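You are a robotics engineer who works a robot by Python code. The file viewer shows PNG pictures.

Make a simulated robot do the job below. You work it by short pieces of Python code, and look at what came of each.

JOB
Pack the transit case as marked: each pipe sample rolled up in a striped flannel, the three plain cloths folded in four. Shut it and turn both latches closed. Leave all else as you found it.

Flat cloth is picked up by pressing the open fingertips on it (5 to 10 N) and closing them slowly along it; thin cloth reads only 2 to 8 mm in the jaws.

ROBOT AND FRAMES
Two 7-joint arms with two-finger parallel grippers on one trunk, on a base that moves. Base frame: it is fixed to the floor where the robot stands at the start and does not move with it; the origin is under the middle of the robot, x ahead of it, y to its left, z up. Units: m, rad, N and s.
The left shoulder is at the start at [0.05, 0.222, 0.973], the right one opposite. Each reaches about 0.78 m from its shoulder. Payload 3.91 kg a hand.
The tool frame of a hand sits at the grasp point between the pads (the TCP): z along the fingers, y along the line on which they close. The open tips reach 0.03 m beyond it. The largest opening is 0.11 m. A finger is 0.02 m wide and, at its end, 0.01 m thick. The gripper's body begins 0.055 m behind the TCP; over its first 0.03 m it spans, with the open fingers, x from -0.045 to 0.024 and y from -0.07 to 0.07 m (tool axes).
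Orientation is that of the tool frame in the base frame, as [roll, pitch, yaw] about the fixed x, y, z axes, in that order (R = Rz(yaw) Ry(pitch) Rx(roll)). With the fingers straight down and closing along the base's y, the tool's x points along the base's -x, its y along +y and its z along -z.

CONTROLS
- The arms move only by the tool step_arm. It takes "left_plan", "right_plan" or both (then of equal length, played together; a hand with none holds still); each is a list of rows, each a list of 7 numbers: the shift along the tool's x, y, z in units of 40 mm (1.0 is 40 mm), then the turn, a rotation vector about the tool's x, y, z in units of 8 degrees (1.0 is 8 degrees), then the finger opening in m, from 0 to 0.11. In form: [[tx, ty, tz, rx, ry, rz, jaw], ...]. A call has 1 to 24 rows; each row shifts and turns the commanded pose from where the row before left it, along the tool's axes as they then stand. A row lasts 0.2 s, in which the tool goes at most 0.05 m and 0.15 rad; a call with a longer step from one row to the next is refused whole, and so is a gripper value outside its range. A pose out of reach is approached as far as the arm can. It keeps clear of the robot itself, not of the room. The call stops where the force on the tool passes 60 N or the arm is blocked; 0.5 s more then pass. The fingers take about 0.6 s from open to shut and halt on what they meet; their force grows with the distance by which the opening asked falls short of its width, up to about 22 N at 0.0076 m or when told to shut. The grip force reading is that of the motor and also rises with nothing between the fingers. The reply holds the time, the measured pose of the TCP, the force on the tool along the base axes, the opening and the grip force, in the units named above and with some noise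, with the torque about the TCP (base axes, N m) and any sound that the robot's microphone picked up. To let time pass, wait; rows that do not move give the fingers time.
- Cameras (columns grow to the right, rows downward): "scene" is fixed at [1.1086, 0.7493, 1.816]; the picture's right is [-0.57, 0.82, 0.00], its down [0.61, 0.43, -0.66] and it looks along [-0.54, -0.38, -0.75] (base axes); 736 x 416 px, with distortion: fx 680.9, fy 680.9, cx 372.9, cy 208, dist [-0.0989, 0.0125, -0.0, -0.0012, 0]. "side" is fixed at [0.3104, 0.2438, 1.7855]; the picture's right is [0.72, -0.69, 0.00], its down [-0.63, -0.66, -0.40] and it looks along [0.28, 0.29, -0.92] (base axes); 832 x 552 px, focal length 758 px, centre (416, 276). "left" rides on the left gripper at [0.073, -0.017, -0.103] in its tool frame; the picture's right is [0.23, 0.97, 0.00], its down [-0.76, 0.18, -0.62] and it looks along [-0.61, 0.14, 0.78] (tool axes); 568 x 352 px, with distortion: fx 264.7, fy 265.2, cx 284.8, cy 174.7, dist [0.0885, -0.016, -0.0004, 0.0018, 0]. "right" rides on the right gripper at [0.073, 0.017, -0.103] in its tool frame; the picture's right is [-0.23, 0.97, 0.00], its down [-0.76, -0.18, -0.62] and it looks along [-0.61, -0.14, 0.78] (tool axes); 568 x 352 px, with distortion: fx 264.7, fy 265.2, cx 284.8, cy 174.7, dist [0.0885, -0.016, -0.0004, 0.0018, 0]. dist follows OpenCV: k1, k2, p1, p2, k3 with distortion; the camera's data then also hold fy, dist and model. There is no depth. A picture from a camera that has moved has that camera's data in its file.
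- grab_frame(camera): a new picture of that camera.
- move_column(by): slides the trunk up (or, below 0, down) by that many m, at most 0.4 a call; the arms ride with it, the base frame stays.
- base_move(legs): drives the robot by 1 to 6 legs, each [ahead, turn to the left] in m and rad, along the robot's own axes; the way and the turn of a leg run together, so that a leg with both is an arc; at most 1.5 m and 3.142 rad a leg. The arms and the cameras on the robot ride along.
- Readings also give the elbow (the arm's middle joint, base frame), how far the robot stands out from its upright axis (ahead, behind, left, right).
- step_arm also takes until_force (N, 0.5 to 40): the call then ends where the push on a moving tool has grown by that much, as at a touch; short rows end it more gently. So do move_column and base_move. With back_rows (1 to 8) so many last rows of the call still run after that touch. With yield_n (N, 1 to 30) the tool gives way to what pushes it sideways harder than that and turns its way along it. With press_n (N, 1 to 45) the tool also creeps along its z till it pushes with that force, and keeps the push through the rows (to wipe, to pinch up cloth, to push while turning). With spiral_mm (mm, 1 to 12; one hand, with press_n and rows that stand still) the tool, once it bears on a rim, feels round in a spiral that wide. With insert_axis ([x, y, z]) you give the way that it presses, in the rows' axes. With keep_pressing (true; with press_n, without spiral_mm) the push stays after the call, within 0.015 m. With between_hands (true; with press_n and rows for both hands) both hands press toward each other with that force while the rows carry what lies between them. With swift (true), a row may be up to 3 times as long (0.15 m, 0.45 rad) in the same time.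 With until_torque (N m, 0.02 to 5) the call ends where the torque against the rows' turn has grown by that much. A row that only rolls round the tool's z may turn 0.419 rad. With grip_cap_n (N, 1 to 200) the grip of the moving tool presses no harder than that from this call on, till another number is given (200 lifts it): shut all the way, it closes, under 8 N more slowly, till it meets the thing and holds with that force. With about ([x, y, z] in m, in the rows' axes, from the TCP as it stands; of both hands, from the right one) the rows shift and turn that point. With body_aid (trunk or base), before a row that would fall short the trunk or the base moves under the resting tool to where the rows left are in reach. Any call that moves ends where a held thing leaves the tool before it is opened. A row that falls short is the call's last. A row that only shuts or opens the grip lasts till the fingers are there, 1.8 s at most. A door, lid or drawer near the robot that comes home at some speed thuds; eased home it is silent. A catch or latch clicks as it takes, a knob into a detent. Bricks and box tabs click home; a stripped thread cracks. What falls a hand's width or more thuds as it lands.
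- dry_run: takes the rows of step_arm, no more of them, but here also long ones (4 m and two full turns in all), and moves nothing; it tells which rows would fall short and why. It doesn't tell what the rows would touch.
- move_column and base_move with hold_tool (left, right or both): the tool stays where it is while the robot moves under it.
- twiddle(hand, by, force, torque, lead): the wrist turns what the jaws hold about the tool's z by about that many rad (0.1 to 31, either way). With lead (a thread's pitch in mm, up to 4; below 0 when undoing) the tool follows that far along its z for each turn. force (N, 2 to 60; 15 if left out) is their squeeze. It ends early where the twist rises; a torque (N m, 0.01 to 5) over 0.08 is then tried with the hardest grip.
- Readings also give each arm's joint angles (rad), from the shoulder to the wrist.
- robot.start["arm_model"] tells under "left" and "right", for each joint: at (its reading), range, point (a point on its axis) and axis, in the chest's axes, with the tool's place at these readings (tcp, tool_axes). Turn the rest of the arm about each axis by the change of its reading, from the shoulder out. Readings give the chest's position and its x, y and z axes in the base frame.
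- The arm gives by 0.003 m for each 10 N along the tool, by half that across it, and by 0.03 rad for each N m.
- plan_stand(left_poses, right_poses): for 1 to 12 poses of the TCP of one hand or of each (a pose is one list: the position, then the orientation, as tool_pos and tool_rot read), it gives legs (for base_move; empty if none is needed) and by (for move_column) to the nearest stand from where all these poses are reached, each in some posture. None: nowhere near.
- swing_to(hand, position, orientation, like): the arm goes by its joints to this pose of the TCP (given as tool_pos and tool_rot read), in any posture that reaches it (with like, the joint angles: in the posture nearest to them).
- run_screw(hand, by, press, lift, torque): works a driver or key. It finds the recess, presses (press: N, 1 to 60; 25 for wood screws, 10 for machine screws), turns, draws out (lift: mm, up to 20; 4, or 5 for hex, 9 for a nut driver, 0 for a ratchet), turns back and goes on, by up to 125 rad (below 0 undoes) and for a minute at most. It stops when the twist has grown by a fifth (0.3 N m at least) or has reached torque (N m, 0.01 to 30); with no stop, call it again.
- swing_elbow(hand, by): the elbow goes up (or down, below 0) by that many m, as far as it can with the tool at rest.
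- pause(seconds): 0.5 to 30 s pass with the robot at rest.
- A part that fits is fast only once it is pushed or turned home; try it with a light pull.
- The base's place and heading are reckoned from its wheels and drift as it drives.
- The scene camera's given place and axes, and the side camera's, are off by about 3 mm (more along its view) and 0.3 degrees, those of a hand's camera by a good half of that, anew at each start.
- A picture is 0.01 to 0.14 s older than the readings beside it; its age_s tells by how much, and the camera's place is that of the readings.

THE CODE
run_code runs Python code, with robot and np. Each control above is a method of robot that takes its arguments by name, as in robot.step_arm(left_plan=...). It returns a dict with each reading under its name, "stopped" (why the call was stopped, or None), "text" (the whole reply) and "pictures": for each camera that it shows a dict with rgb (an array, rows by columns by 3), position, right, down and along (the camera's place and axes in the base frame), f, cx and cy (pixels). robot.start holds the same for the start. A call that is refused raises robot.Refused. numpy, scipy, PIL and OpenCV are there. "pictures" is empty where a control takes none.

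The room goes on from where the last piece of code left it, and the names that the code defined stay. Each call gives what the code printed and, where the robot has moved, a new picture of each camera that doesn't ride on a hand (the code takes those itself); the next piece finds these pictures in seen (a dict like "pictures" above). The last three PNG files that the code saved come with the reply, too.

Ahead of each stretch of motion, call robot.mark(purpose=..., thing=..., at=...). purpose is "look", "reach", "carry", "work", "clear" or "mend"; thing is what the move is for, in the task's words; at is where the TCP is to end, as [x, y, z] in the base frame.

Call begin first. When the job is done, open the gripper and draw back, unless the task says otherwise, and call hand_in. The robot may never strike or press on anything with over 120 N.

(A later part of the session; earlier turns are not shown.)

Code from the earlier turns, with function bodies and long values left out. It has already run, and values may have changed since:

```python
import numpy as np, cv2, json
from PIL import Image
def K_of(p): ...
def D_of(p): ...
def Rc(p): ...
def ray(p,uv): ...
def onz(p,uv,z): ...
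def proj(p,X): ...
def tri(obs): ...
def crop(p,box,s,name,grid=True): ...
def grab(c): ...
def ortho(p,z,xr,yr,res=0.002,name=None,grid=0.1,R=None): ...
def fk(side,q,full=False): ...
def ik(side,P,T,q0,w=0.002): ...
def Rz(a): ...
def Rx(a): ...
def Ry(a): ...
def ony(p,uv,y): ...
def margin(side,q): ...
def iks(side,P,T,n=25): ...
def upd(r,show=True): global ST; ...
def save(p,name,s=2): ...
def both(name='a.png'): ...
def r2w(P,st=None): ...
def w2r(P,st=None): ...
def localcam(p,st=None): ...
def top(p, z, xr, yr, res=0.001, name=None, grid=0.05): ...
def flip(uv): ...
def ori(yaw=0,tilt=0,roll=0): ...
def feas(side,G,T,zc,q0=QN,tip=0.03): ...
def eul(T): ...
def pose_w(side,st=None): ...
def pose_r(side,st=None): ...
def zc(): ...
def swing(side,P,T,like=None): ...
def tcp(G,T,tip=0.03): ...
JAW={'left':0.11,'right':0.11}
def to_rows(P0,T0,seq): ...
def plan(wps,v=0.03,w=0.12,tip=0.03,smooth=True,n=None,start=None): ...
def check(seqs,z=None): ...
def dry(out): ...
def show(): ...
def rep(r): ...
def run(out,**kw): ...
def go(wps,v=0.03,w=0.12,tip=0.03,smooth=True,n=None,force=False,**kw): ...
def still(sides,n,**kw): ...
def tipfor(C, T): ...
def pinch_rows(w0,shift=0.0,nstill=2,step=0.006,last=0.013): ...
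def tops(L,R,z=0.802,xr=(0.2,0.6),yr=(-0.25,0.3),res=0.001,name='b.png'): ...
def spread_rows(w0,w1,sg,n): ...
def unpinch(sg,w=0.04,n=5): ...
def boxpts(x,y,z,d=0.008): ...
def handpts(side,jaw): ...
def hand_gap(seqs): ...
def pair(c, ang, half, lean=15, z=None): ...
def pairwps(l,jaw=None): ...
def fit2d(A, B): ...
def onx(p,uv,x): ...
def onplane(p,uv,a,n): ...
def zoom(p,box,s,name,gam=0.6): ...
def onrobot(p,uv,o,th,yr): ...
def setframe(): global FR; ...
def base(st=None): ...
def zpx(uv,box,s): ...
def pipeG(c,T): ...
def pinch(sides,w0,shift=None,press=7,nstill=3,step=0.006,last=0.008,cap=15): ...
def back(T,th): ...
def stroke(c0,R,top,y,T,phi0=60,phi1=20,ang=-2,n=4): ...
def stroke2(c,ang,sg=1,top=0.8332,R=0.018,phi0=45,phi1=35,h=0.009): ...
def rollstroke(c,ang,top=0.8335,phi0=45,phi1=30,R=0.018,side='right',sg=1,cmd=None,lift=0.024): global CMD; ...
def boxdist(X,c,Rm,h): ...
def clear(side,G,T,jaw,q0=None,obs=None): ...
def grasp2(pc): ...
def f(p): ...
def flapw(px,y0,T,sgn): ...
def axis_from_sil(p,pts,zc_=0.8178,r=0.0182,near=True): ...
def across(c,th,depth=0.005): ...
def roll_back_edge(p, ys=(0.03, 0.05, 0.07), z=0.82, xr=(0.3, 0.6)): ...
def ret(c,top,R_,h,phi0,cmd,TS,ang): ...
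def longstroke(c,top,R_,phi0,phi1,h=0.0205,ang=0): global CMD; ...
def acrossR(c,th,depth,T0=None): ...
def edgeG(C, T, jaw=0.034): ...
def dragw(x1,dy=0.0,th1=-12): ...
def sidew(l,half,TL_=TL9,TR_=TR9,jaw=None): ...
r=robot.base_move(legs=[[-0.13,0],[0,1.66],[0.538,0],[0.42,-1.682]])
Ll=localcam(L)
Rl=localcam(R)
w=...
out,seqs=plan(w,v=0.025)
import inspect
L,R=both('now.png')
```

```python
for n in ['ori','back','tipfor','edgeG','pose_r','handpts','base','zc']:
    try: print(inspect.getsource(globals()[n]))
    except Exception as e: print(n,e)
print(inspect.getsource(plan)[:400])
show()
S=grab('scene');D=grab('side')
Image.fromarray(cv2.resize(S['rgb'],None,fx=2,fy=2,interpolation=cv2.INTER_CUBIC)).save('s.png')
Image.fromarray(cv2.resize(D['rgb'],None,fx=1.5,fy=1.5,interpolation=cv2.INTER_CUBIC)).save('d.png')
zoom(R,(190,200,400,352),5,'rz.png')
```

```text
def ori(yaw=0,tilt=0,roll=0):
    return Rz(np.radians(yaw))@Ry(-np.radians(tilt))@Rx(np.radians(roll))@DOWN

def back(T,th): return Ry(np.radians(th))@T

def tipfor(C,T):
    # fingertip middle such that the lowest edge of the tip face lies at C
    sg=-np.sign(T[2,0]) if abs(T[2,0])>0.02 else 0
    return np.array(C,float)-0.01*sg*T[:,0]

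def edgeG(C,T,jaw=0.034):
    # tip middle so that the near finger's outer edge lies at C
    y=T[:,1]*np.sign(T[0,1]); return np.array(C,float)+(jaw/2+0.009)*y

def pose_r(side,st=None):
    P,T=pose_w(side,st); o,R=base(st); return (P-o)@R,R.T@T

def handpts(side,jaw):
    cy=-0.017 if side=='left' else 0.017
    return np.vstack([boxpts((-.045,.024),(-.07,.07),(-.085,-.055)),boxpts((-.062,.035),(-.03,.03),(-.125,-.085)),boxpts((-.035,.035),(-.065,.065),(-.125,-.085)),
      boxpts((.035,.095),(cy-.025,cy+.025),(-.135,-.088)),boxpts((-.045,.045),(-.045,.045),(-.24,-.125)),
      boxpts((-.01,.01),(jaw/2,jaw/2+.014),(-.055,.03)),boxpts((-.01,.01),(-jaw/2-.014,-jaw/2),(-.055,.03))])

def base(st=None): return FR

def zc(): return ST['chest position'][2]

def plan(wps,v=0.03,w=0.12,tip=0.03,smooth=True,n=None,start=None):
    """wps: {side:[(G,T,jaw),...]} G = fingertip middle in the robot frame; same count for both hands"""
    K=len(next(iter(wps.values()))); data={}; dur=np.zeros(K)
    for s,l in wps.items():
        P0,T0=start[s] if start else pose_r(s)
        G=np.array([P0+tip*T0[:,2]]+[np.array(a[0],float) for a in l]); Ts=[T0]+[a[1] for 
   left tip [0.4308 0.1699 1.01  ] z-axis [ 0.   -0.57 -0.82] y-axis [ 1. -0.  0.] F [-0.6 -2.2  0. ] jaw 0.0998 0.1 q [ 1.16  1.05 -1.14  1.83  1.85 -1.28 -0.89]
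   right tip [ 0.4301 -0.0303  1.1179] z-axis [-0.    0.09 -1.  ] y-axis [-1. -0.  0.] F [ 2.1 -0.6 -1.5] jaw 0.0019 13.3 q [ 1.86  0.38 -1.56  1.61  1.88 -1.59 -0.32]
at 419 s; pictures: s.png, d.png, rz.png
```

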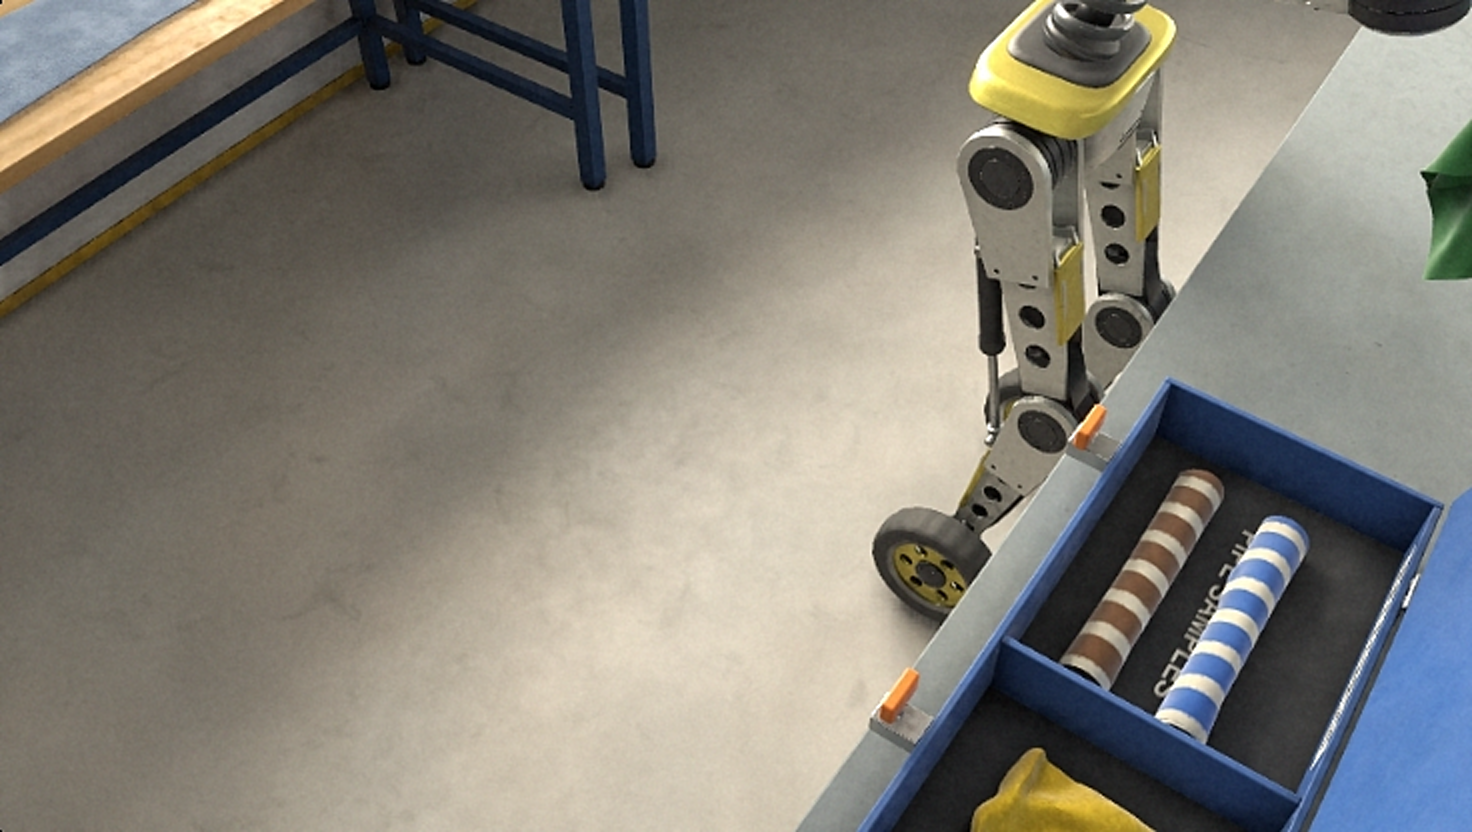

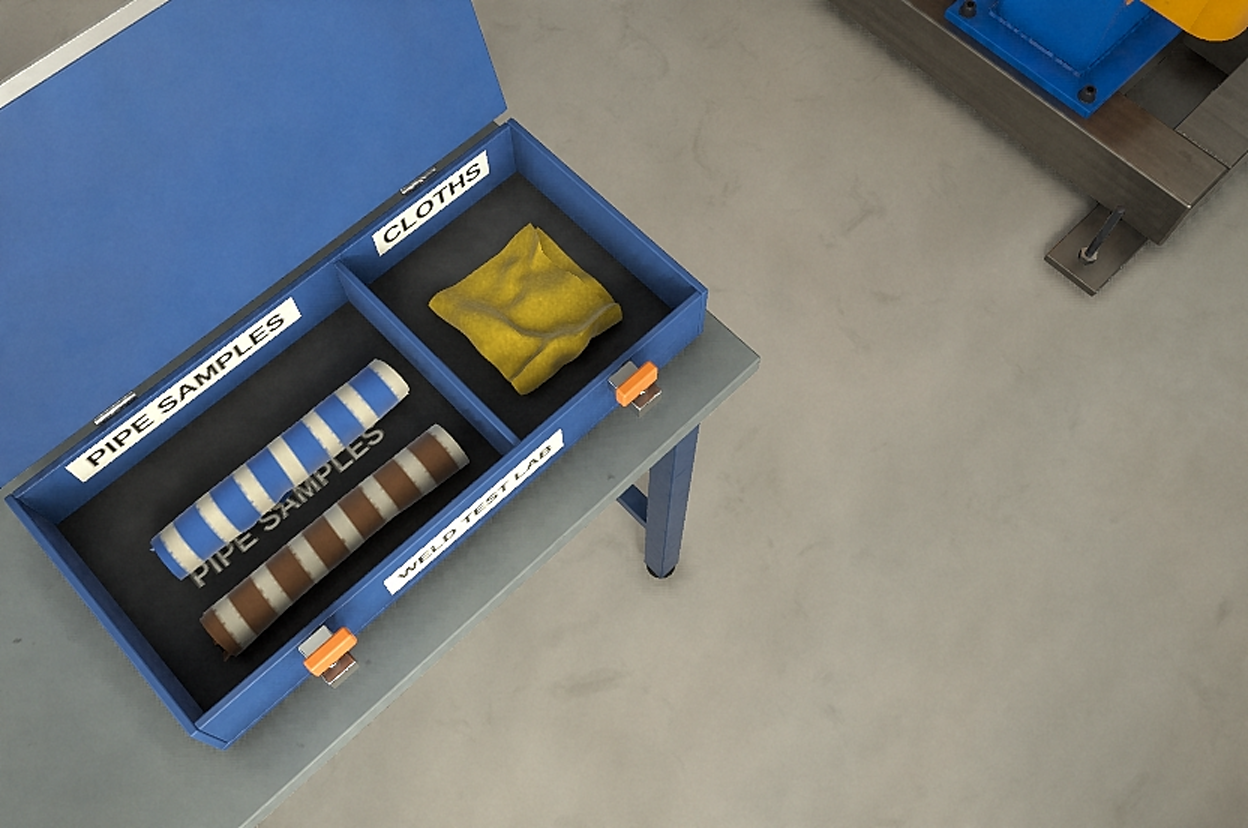

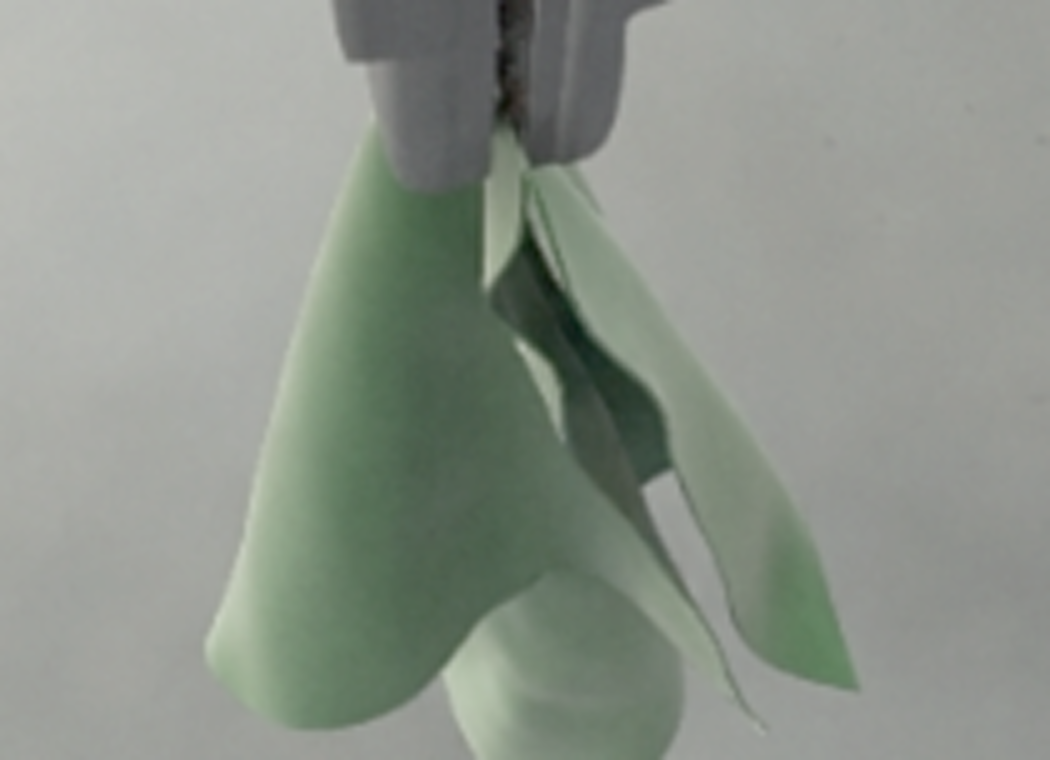

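```python
w={'right':[([0.43,0.06,1.115],ori(90,5)),([0.43,0.075,1.085],ori(90,6)),([0.43,0.02,1.01],ori(90,10)),([0.43,-0.08,0.915],ori(90,15)),([0.43,-0.18,0.845],ori(90,20))],
   'left':[([0.43,0.25,1.02],ori(-90,25),0.09),([0.43,0.27,1.02],ori(-90,20),0.08),([0.43,0.25,1.0],ori(-90,12),0.07),([0.43,0.20,0.97],ori(-90,5),0.06),([0.43,0.16,0.94],ori(-90,0),0.05)]}
out,seqs=plan(w,v=0.025)
print(check(seqs),hand_gap(seqs),len(out['left']))
for z in (1.22,1.16):
    sq={'left':[(np.array([0.43,0.12,0.832]),ori(-90,0),0.04),(np.array([0.5,0.12,0.832]),ori(-90,0),0.04)],'right':[(np.array([0.43,-0.12,0.832]),ori(90,0),0.04),(np.array([0.5,-0.12,0.832]),ori(90,0),0.04)]}
    print(z,check(sq,z))
robot.mark(purpose='mend',thing='green cloth',at=r2w([0.43,-0.18,0.87]).tolist())
r=run(out)
L,R=both('now.png'); tops(L,R,z=0.805,xr=(0.25,0.62),yr=(-0.22,0.22),res=0.0007)
```

```text
{'right': (np.float64(0.0), np.float64(0.42), array([ 1.33,  0.9 , -1.81,  1.7 ,  1.63, -0.92, -0.85])), 'left': (np.float64(0.0), np.float64(0.39), array([ 1.26,  0.72, -1.38,  1.83,  1.35, -1.61, -0.49]))} [0.177 0.166 0.158 0.153 0.141 0.134 0.137 0.144 0.152 0.159 0.167 0.176 0.185 0.194 0.205 0.218 0.23  0.244 0.257 0.271] 20
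1.22 {'left': (np.float64(0.0), np.float64(0.66), array([ 1.12,  0.4 , -1.5 ,  1.23,  1.21, -1.33, -0.71])), 'right': (np.float64(0.0), np.float64(0.63), array([ 1.33,  0.37, -1.87,  1.23,  1.48, -1.13, -0.66]))}
1.16 {'left': (np.float64(0.0), np.float64(0.54), array([ 1.21,  0.45, -1.47,  1.35,  1.27, -1.44, -0.66])), 'right': (np.float64(0.0), np.float64(0.67), array([ 1.44,  0.43, -1.84,  1.35,  1.52, -1.23, -0.62]))}
t 423.9 stopped None zc 1.22 ["left joints allow a turn about the tool's z of: [2.443, -3.665]", "right joints allow a turn about the tool's z of: [3.84, -2.094]"]
   left tip [0.4292 0.1602 0.9397] z-axis [-0. -0. -1.] y-axis [ 1.    0.01 -0.  ] F [-0.2 -1.1  0.7] jaw 0.049 0.1 q [ 1.26  0.72 -1.38  1.83  1.35 -1.61 -0.49]
   right tip [ 0.4305 -0.1798  0.8453] z-axis [ 0.    0.34 -0.94] y-axis [-1.  0. -0.] F [ 0.2 -3.2  0.3] jaw 0.0019 13.5 q [ 1.33  0.9  -1.81  1.7   1.63 -0.92 -0.84]
at 424 s; pictures: scene, side, now.png, b.png
```

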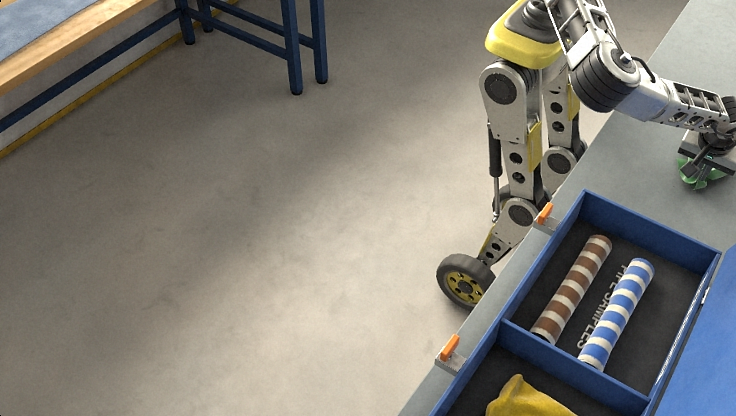

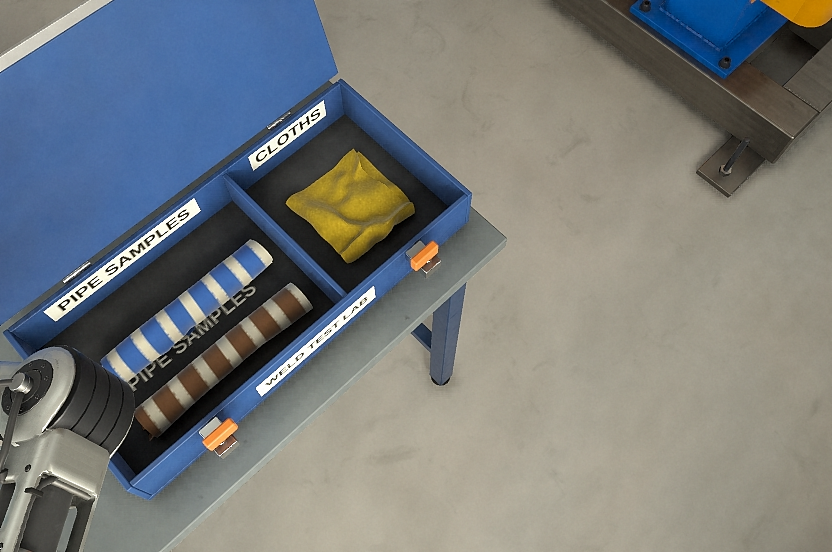

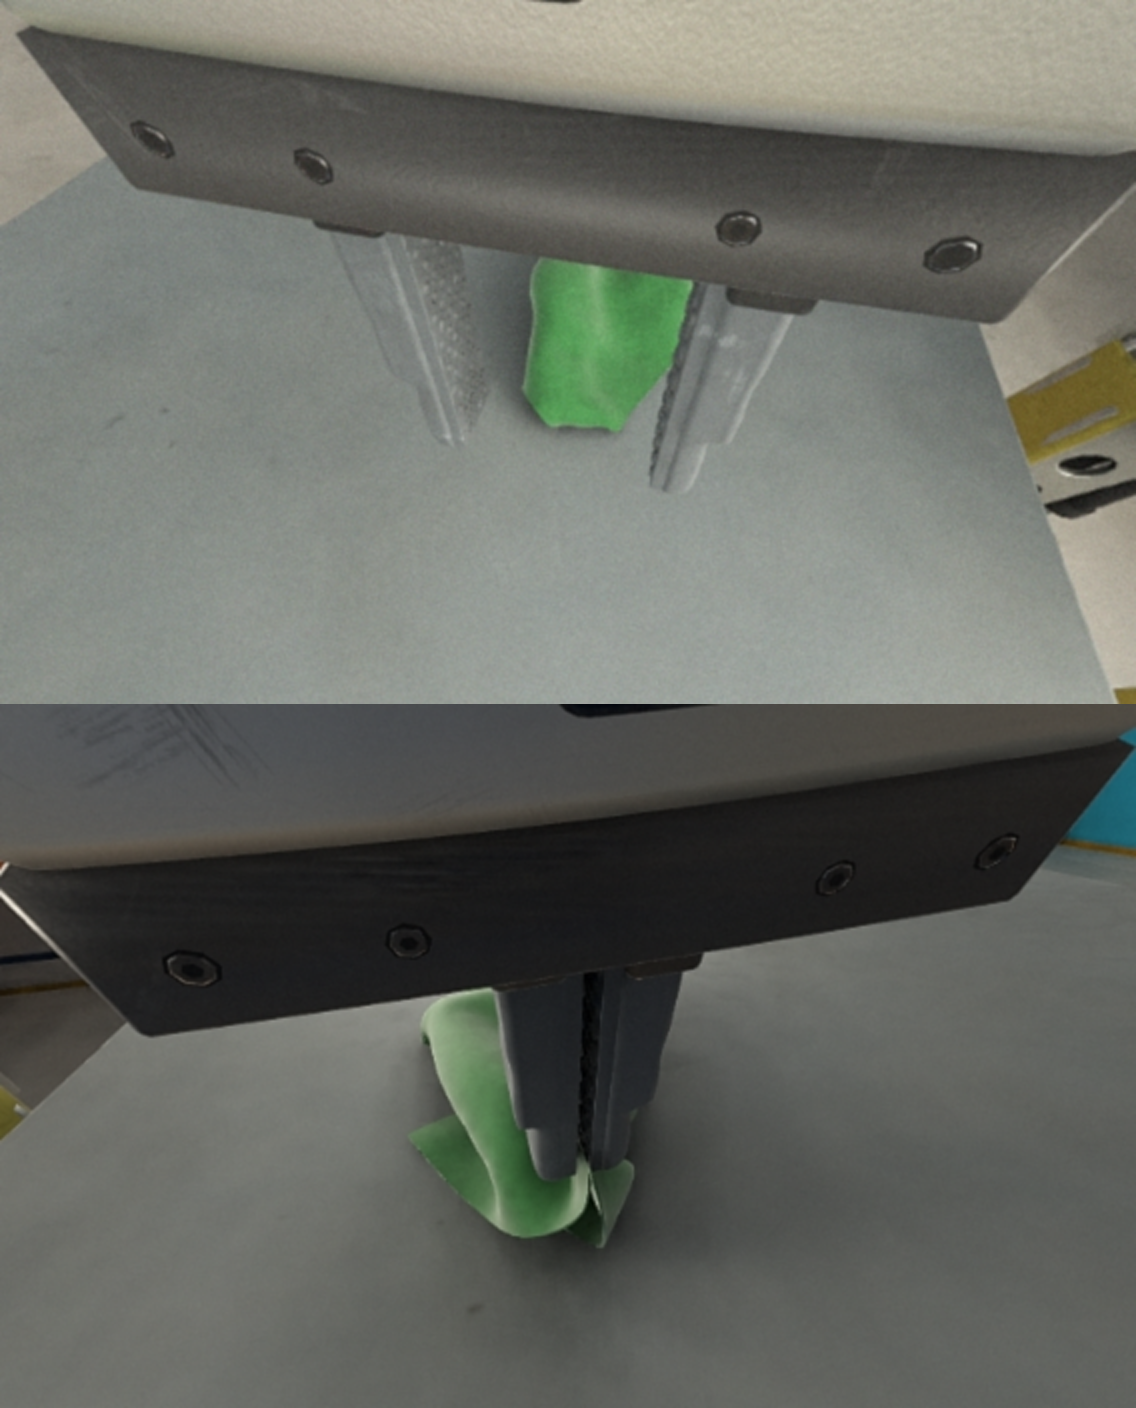

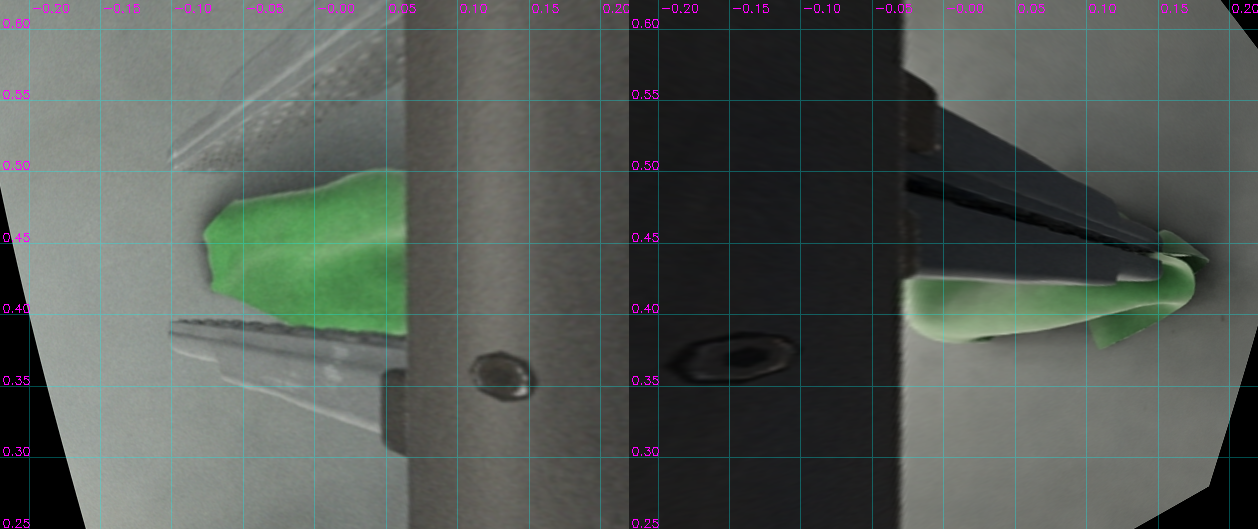

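```python
Ls=[grab('left') for i in range(4)]
La=dict(Ls[0]); La['rgb']=np.mean([p['rgb'] for p in Ls],axis=0).astype('u1')
zoom(La,(240,115,370,230),9,'lz.png',gam=1.3)
S=grab('scene'); crop(S,(640,110,736,220),9,'sz.png')
zoom(R,(190,130,340,290),7,'rz.png',gam=0.7)
```

```text
at 424 s; pictures: lz.png, sz.png, rz.png
```

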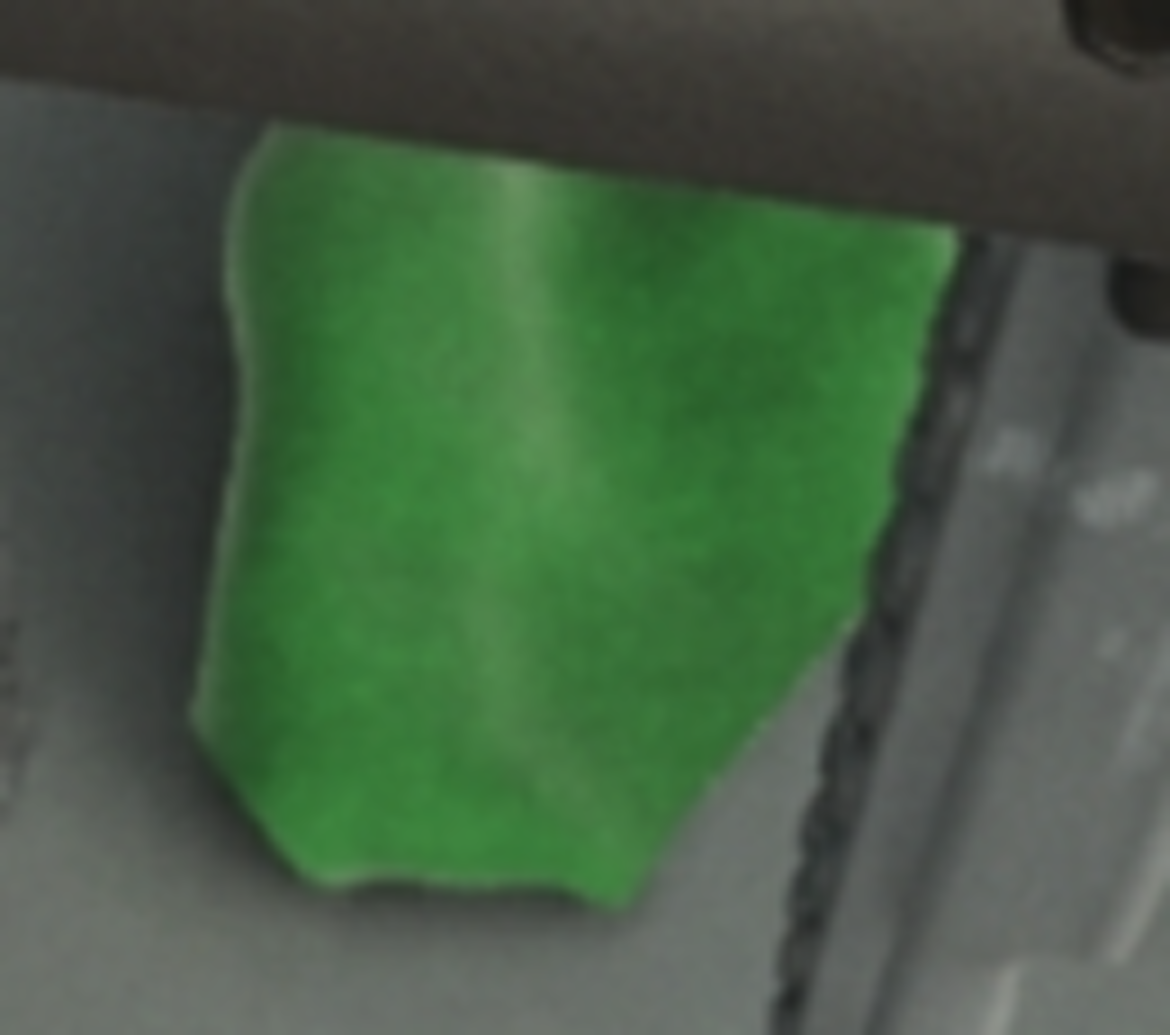

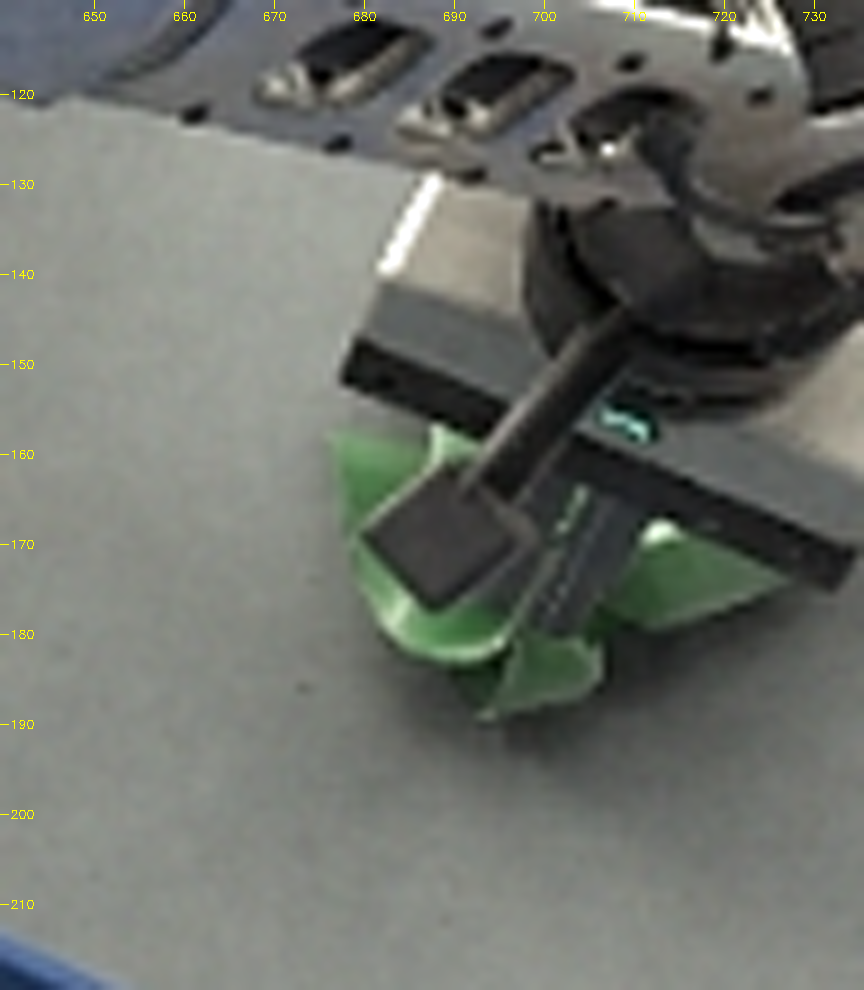

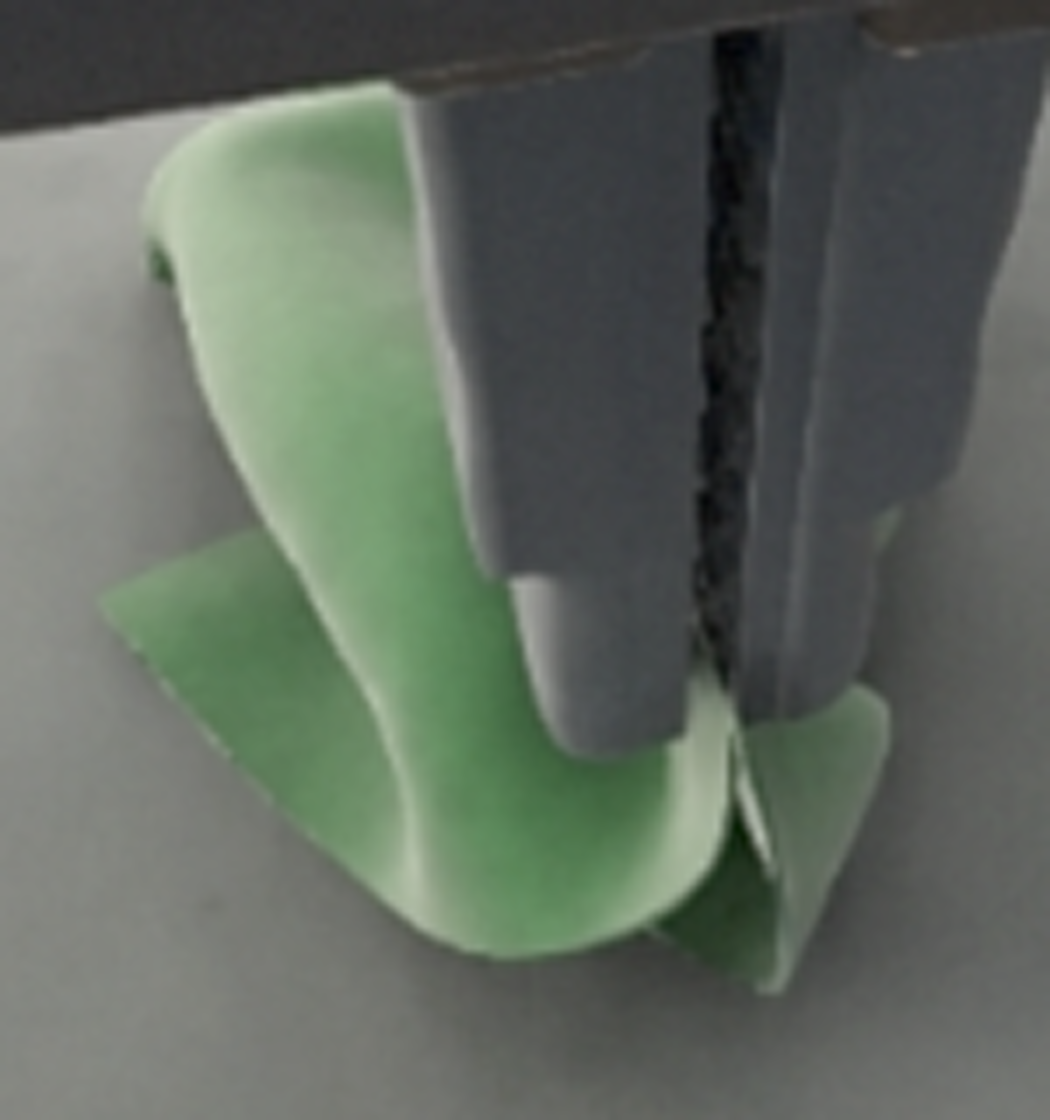

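```python
Rl=localcam(R); Ll=localcam(La)
bx=(190,130,340,290)
for nm,uv in [('A',(100,600)),('Aside',(260,530)),('valley',(410,900)),('tipfold',(770,990)),('under',(650,930)),('flap',(895,515)),('cone',(155,280))]:
    print(nm,onz(Rl,zpx(uv,bx,7),0.802).round(3))
bx=(240,115,370,230)
for nm,uv in [('b1',(625,905)),('b2',(315,885)),('b3',(195,715)),('b4',(860,610))]:
    print(nm,onz(Ll,zpx(uv,bx,9),0.805).round(3))
def t2r(P,st): 
    return (np.array(P)-[st[0],st[1],0])@Rz(np.radians(st[2]))
for nm,uv in [('A',(676.3,157.5)),('tipfold',(693,189)),('flap',(727.5,173)),('flap2',(712,179.5)),('flap3',(715,168))]:
    P=onz(S,uv,0.802); print(nm,P.round(3),t2r(P,(-0.25,0.31,90.5)).round(3))
```

```text
A [ 0.375 -0.106  0.802]
Aside [ 0.395 -0.098  0.802]
valley [ 0.407 -0.163  0.802]
tipfold [ 0.438 -0.183  0.802]
under [ 0.429 -0.173  0.802]
flap [ 0.472 -0.12   0.802]
cone [ 0.382 -0.027  0.802]
b1 [0.417 0.072 0.805]
b2 [0.457 0.078 0.805]
b3 [0.479 0.056 0.805]
b4 [0.393 0.017 0.805]
A [-0.131  0.689  0.802] [ 0.378 -0.122  0.802]
tipfold [-0.059  0.75   0.802] [ 0.438 -0.195  0.802]
flap [-0.151  0.799  0.802] [ 0.488 -0.103  0.802]
flap2 [-0.111  0.776  0.802] [ 0.465 -0.143  0.802]
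flap3 [-0.15   0.771  0.802] [ 0.46  -0.104  0.802]
at 424 s; pictures: none, as the robot has not moved
```

```python
w={'right':[([0.43,-0.192,0.822],ori(90,15),0.0),([0.43,-0.196,0.812],ori(90,12),0.0)]}
o1,s1=plan(w,v=0.02)
o1['right']+= [[0,0,0,0,0,0,0.02]]
print(check(s1))
st={'right':s1['right'][-1][:2],'left':pose_r('left')}
J0=dict(JAW); JAW['right']=0.02
w2={'right':[([0.43,-0.198,0.85],ori(90,12),0.026),([0.47,-0.17,0.89],ori(120,12),0.032),([0.515,-0.11,0.89],ori(155,12),0.032)],
    'left':[([0.42,0.13,0.935],ori(-80,0),0.045),([0.385,0.0,0.905],ori(-30,5),0.036),([0.365,-0.115,0.875],ori(20,10),0.032)]}
o2,s2=plan(w2,v=0.035,w=0.14,start=st)
JAW.update(J0)
print(check(s2),hand_gap(s2),len(o2['left']))
```

```text
{'right': (np.float64(0.0), np.float64(0.69), array([ 1.32,  0.83, -1.87,  1.65,  1.5 , -0.95, -0.75]))}
{'right': (np.float64(0.0), np.float64(0.6), array([ 1.43,  0.33, -1.74,  1.04,  1.76, -1.4 , -2.02])), 'left': (np.float64(0.0), np.float64(0.24), array([ 0.97, -0.16, -1.4 ,  1.44,  0.77, -1.77,  1.82]))} [0.243 0.216 0.191 0.165 0.14  0.118 0.098 0.08  0.065 0.053 0.047 0.041 0.04  0.048] 14
at 424 s; pictures: none, as the robot has not moved
```

```python
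robot.mark(purpose='mend',thing='green cloth corners',at=r2w([0.365,-0.115,0.905]).tolist())
r=run(o1)
o2,s2=plan(w2,v=0.035,w=0.14)
d=dry(o2); print(d)
if 'short' not in d or 'no row' in d.lower() or 'all' in d.lower():
    r=run(o2)
L,R=both('now.png'); tops(L,R,z=0.802,xr=(0.3,0.56),yr=(-0.24,0.1),res=0.0005)
```

```text
t 424.8 stopped None zc 1.22 ["right joints allow a turn about the tool's z of: [3.665, -2.094]"]
   left tip [0.4292 0.1602 0.94  ] z-axis [-0. -0. -1.] y-axis [ 1.  0. -0.] F [-0.2 -0.7  0.7] jaw 0.049 0.1 q [ 1.26  0.72 -1.38  1.83  1.35 -1.61 -0.49]
   right tip [ 0.4298 -0.1958  0.8125] z-axis [ 0.    0.21 -0.98] y-axis [-1.  0. -0.] F [ 1.8 -1.6 -0.4] jaw 0.02 0.1 q [ 1.31  0.84 -1.86  1.66  1.49 -0.95 -0.75]
every row is in reach
t 428.3 stopped None zc 1.221 ["left joints allow a turn about the tool's z of: [5.061, -1.571]", "right joints allow a turn about the tool's z of: [5.061, -0.873]"]
   left tip [ 0.364  -0.1152  0.8748] z-axis [ 0.16  0.06 -0.98] y-axis [-0.34  0.94 -0.  ] F [0.  0.3 0.3] jaw 0.0318 0.0 q [ 0.98 -0.15 -1.41  1.45  0.78 -1.76  1.82]
   right tip [ 0.5151 -0.1092  0.8898] z-axis [-0.19  0.09 -0.98] y-axis [-0.42 -0.91 -0.  ] F [ 2.1 -3.2 -1.7] jaw 0.033 0.0 q [ 1.43  0.32 -1.75  1.04  1.76 -1.4  -2.02]
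at 428 s; pictures: scene, side, now.png, b.png
```

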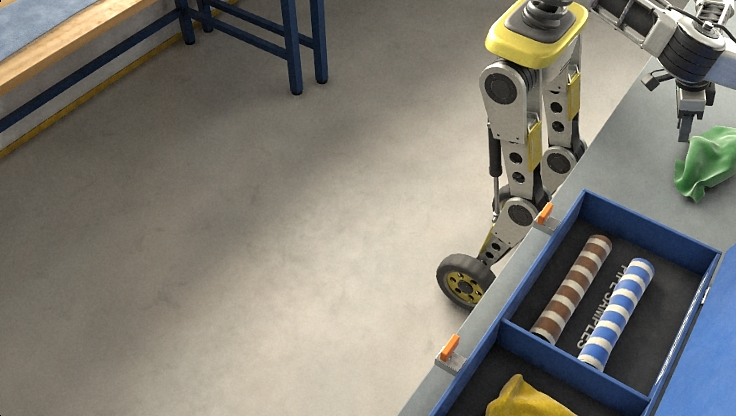

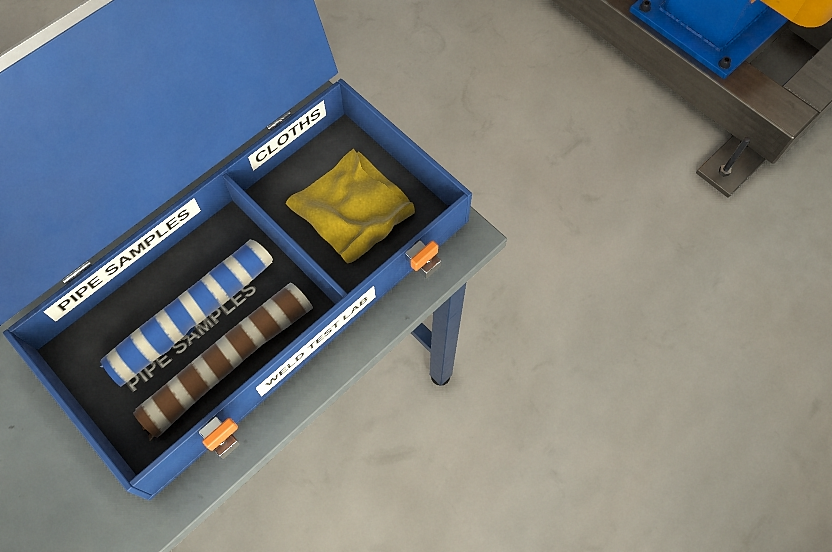

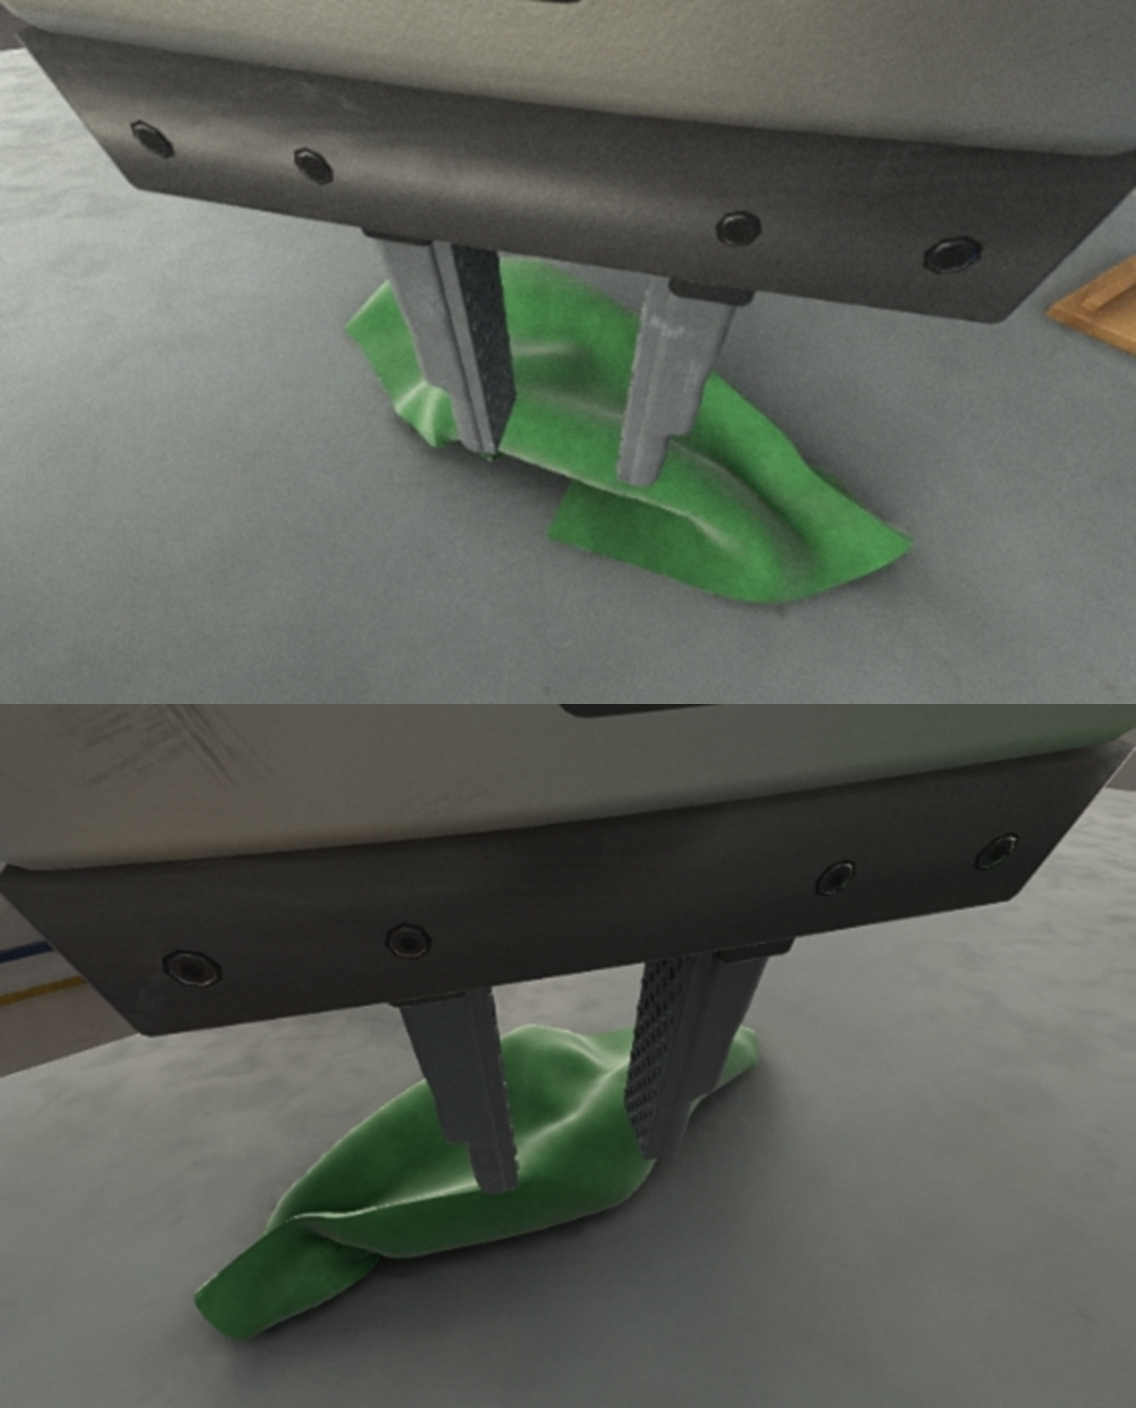

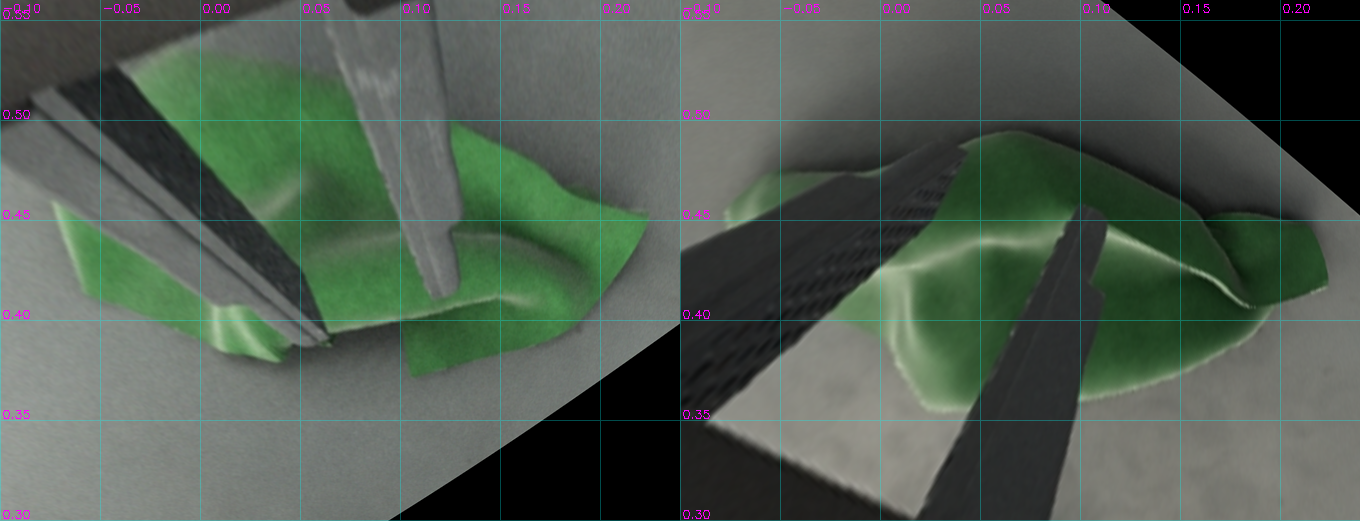

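```python
w2={'right':[([0.47,-0.16,0.885],ori(100,10),0.03),([0.40,-0.15,0.865],ori(40,8),0.027),([0.380,-0.130,0.84],ori(15,6),0.026)],
    'left':[([0.375,-0.01,0.88],ori(10,8),0.03),([0.40,0.045,0.87],ori(0,4),0.027),([0.41,0.048,0.845],ori(-3,0),0.026)]}
o2,s2=plan(w2,v=0.035,w=0.14)
print(check(s2),hand_gap(s2),len(o2['left']))
d=dry(o2); print(d)
```

```text
{'right': (np.float64(0.0), np.float64(0.54), array([ 1.31,  0.69, -1.84,  1.96,  1.1 , -1.21,  1.13])), 'left': (np.float64(0.0), np.float64(0.23), array([ 0.99,  0.37, -1.35,  1.64,  1.03, -1.6 ,  1.15]))} [0.037 0.037 0.041 0.042 0.046 0.051 0.054 0.056 0.059 0.06  0.058 0.057 0.055 0.053 0.05  0.044 0.038 0.032] 18
every row is in reach
at 428 s; pictures: scene, side
```

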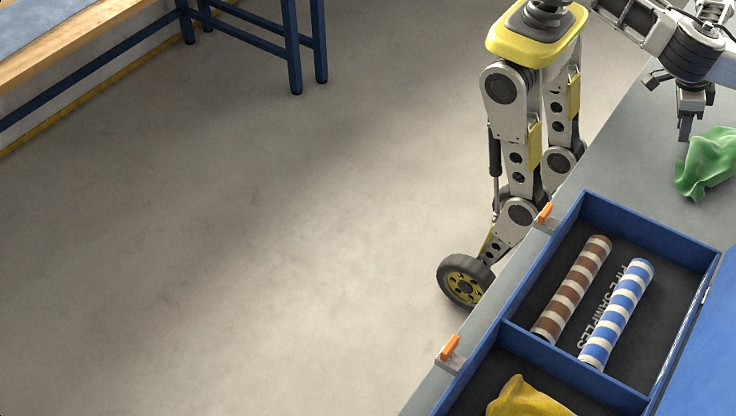

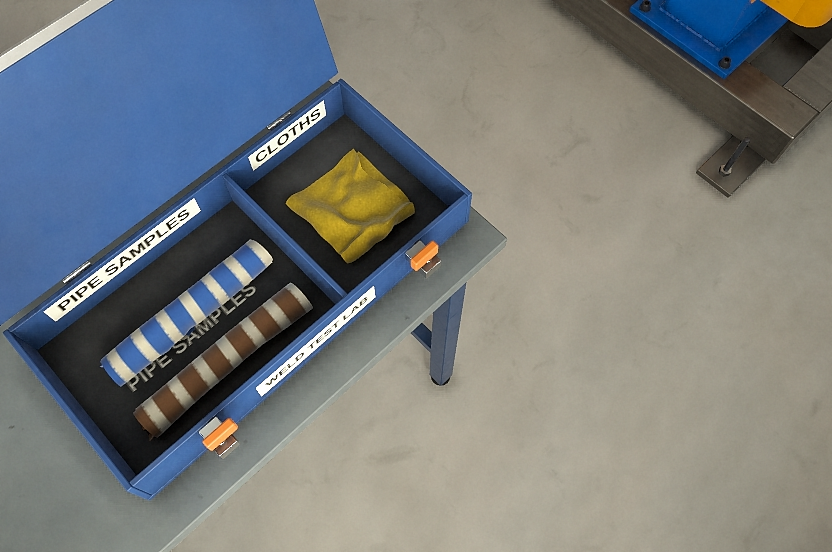

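```python
Lprev,Rprev=localcam(L),localcam(R)
robot.mark(purpose='mend',thing='green cloth corners',at=r2w([0.41,0.048,0.875]).tolist())
r=run(o2)
L,R=both('now.png'); tops(L,R,z=0.802,xr=(0.34,0.5),yr=(-0.2,0.1),res=0.0004)
```

```text
t 432.3 stopped None zc 1.22 ["left joints allow a turn about the tool's z of: [4.189, -2.269]", "right joints allow a turn about the tool's z of: [2.967, -4.363]"]
   left tip [0.411  0.0482 0.8453] z-axis [ 0. -0. -1.] y-axis [ 0.05  1.   -0.  ] F [ 0.3 -0.2  1.6] jaw 0.0259 0.1 q [ 0.99  0.37 -1.35  1.64  1.03 -1.6   1.15]
   right tip [ 0.3797 -0.1303  0.8401] z-axis [ 0.1   0.02 -0.99] y-axis [-0.26  0.97 -0.01] F [ 3.9 -1.8 -0.3] jaw 0.027 0.0 q [ 1.35  0.68 -1.88  1.96  1.12 -1.2   1.14]
at 432 s; pictures: scene, side, now.png, b.png
```

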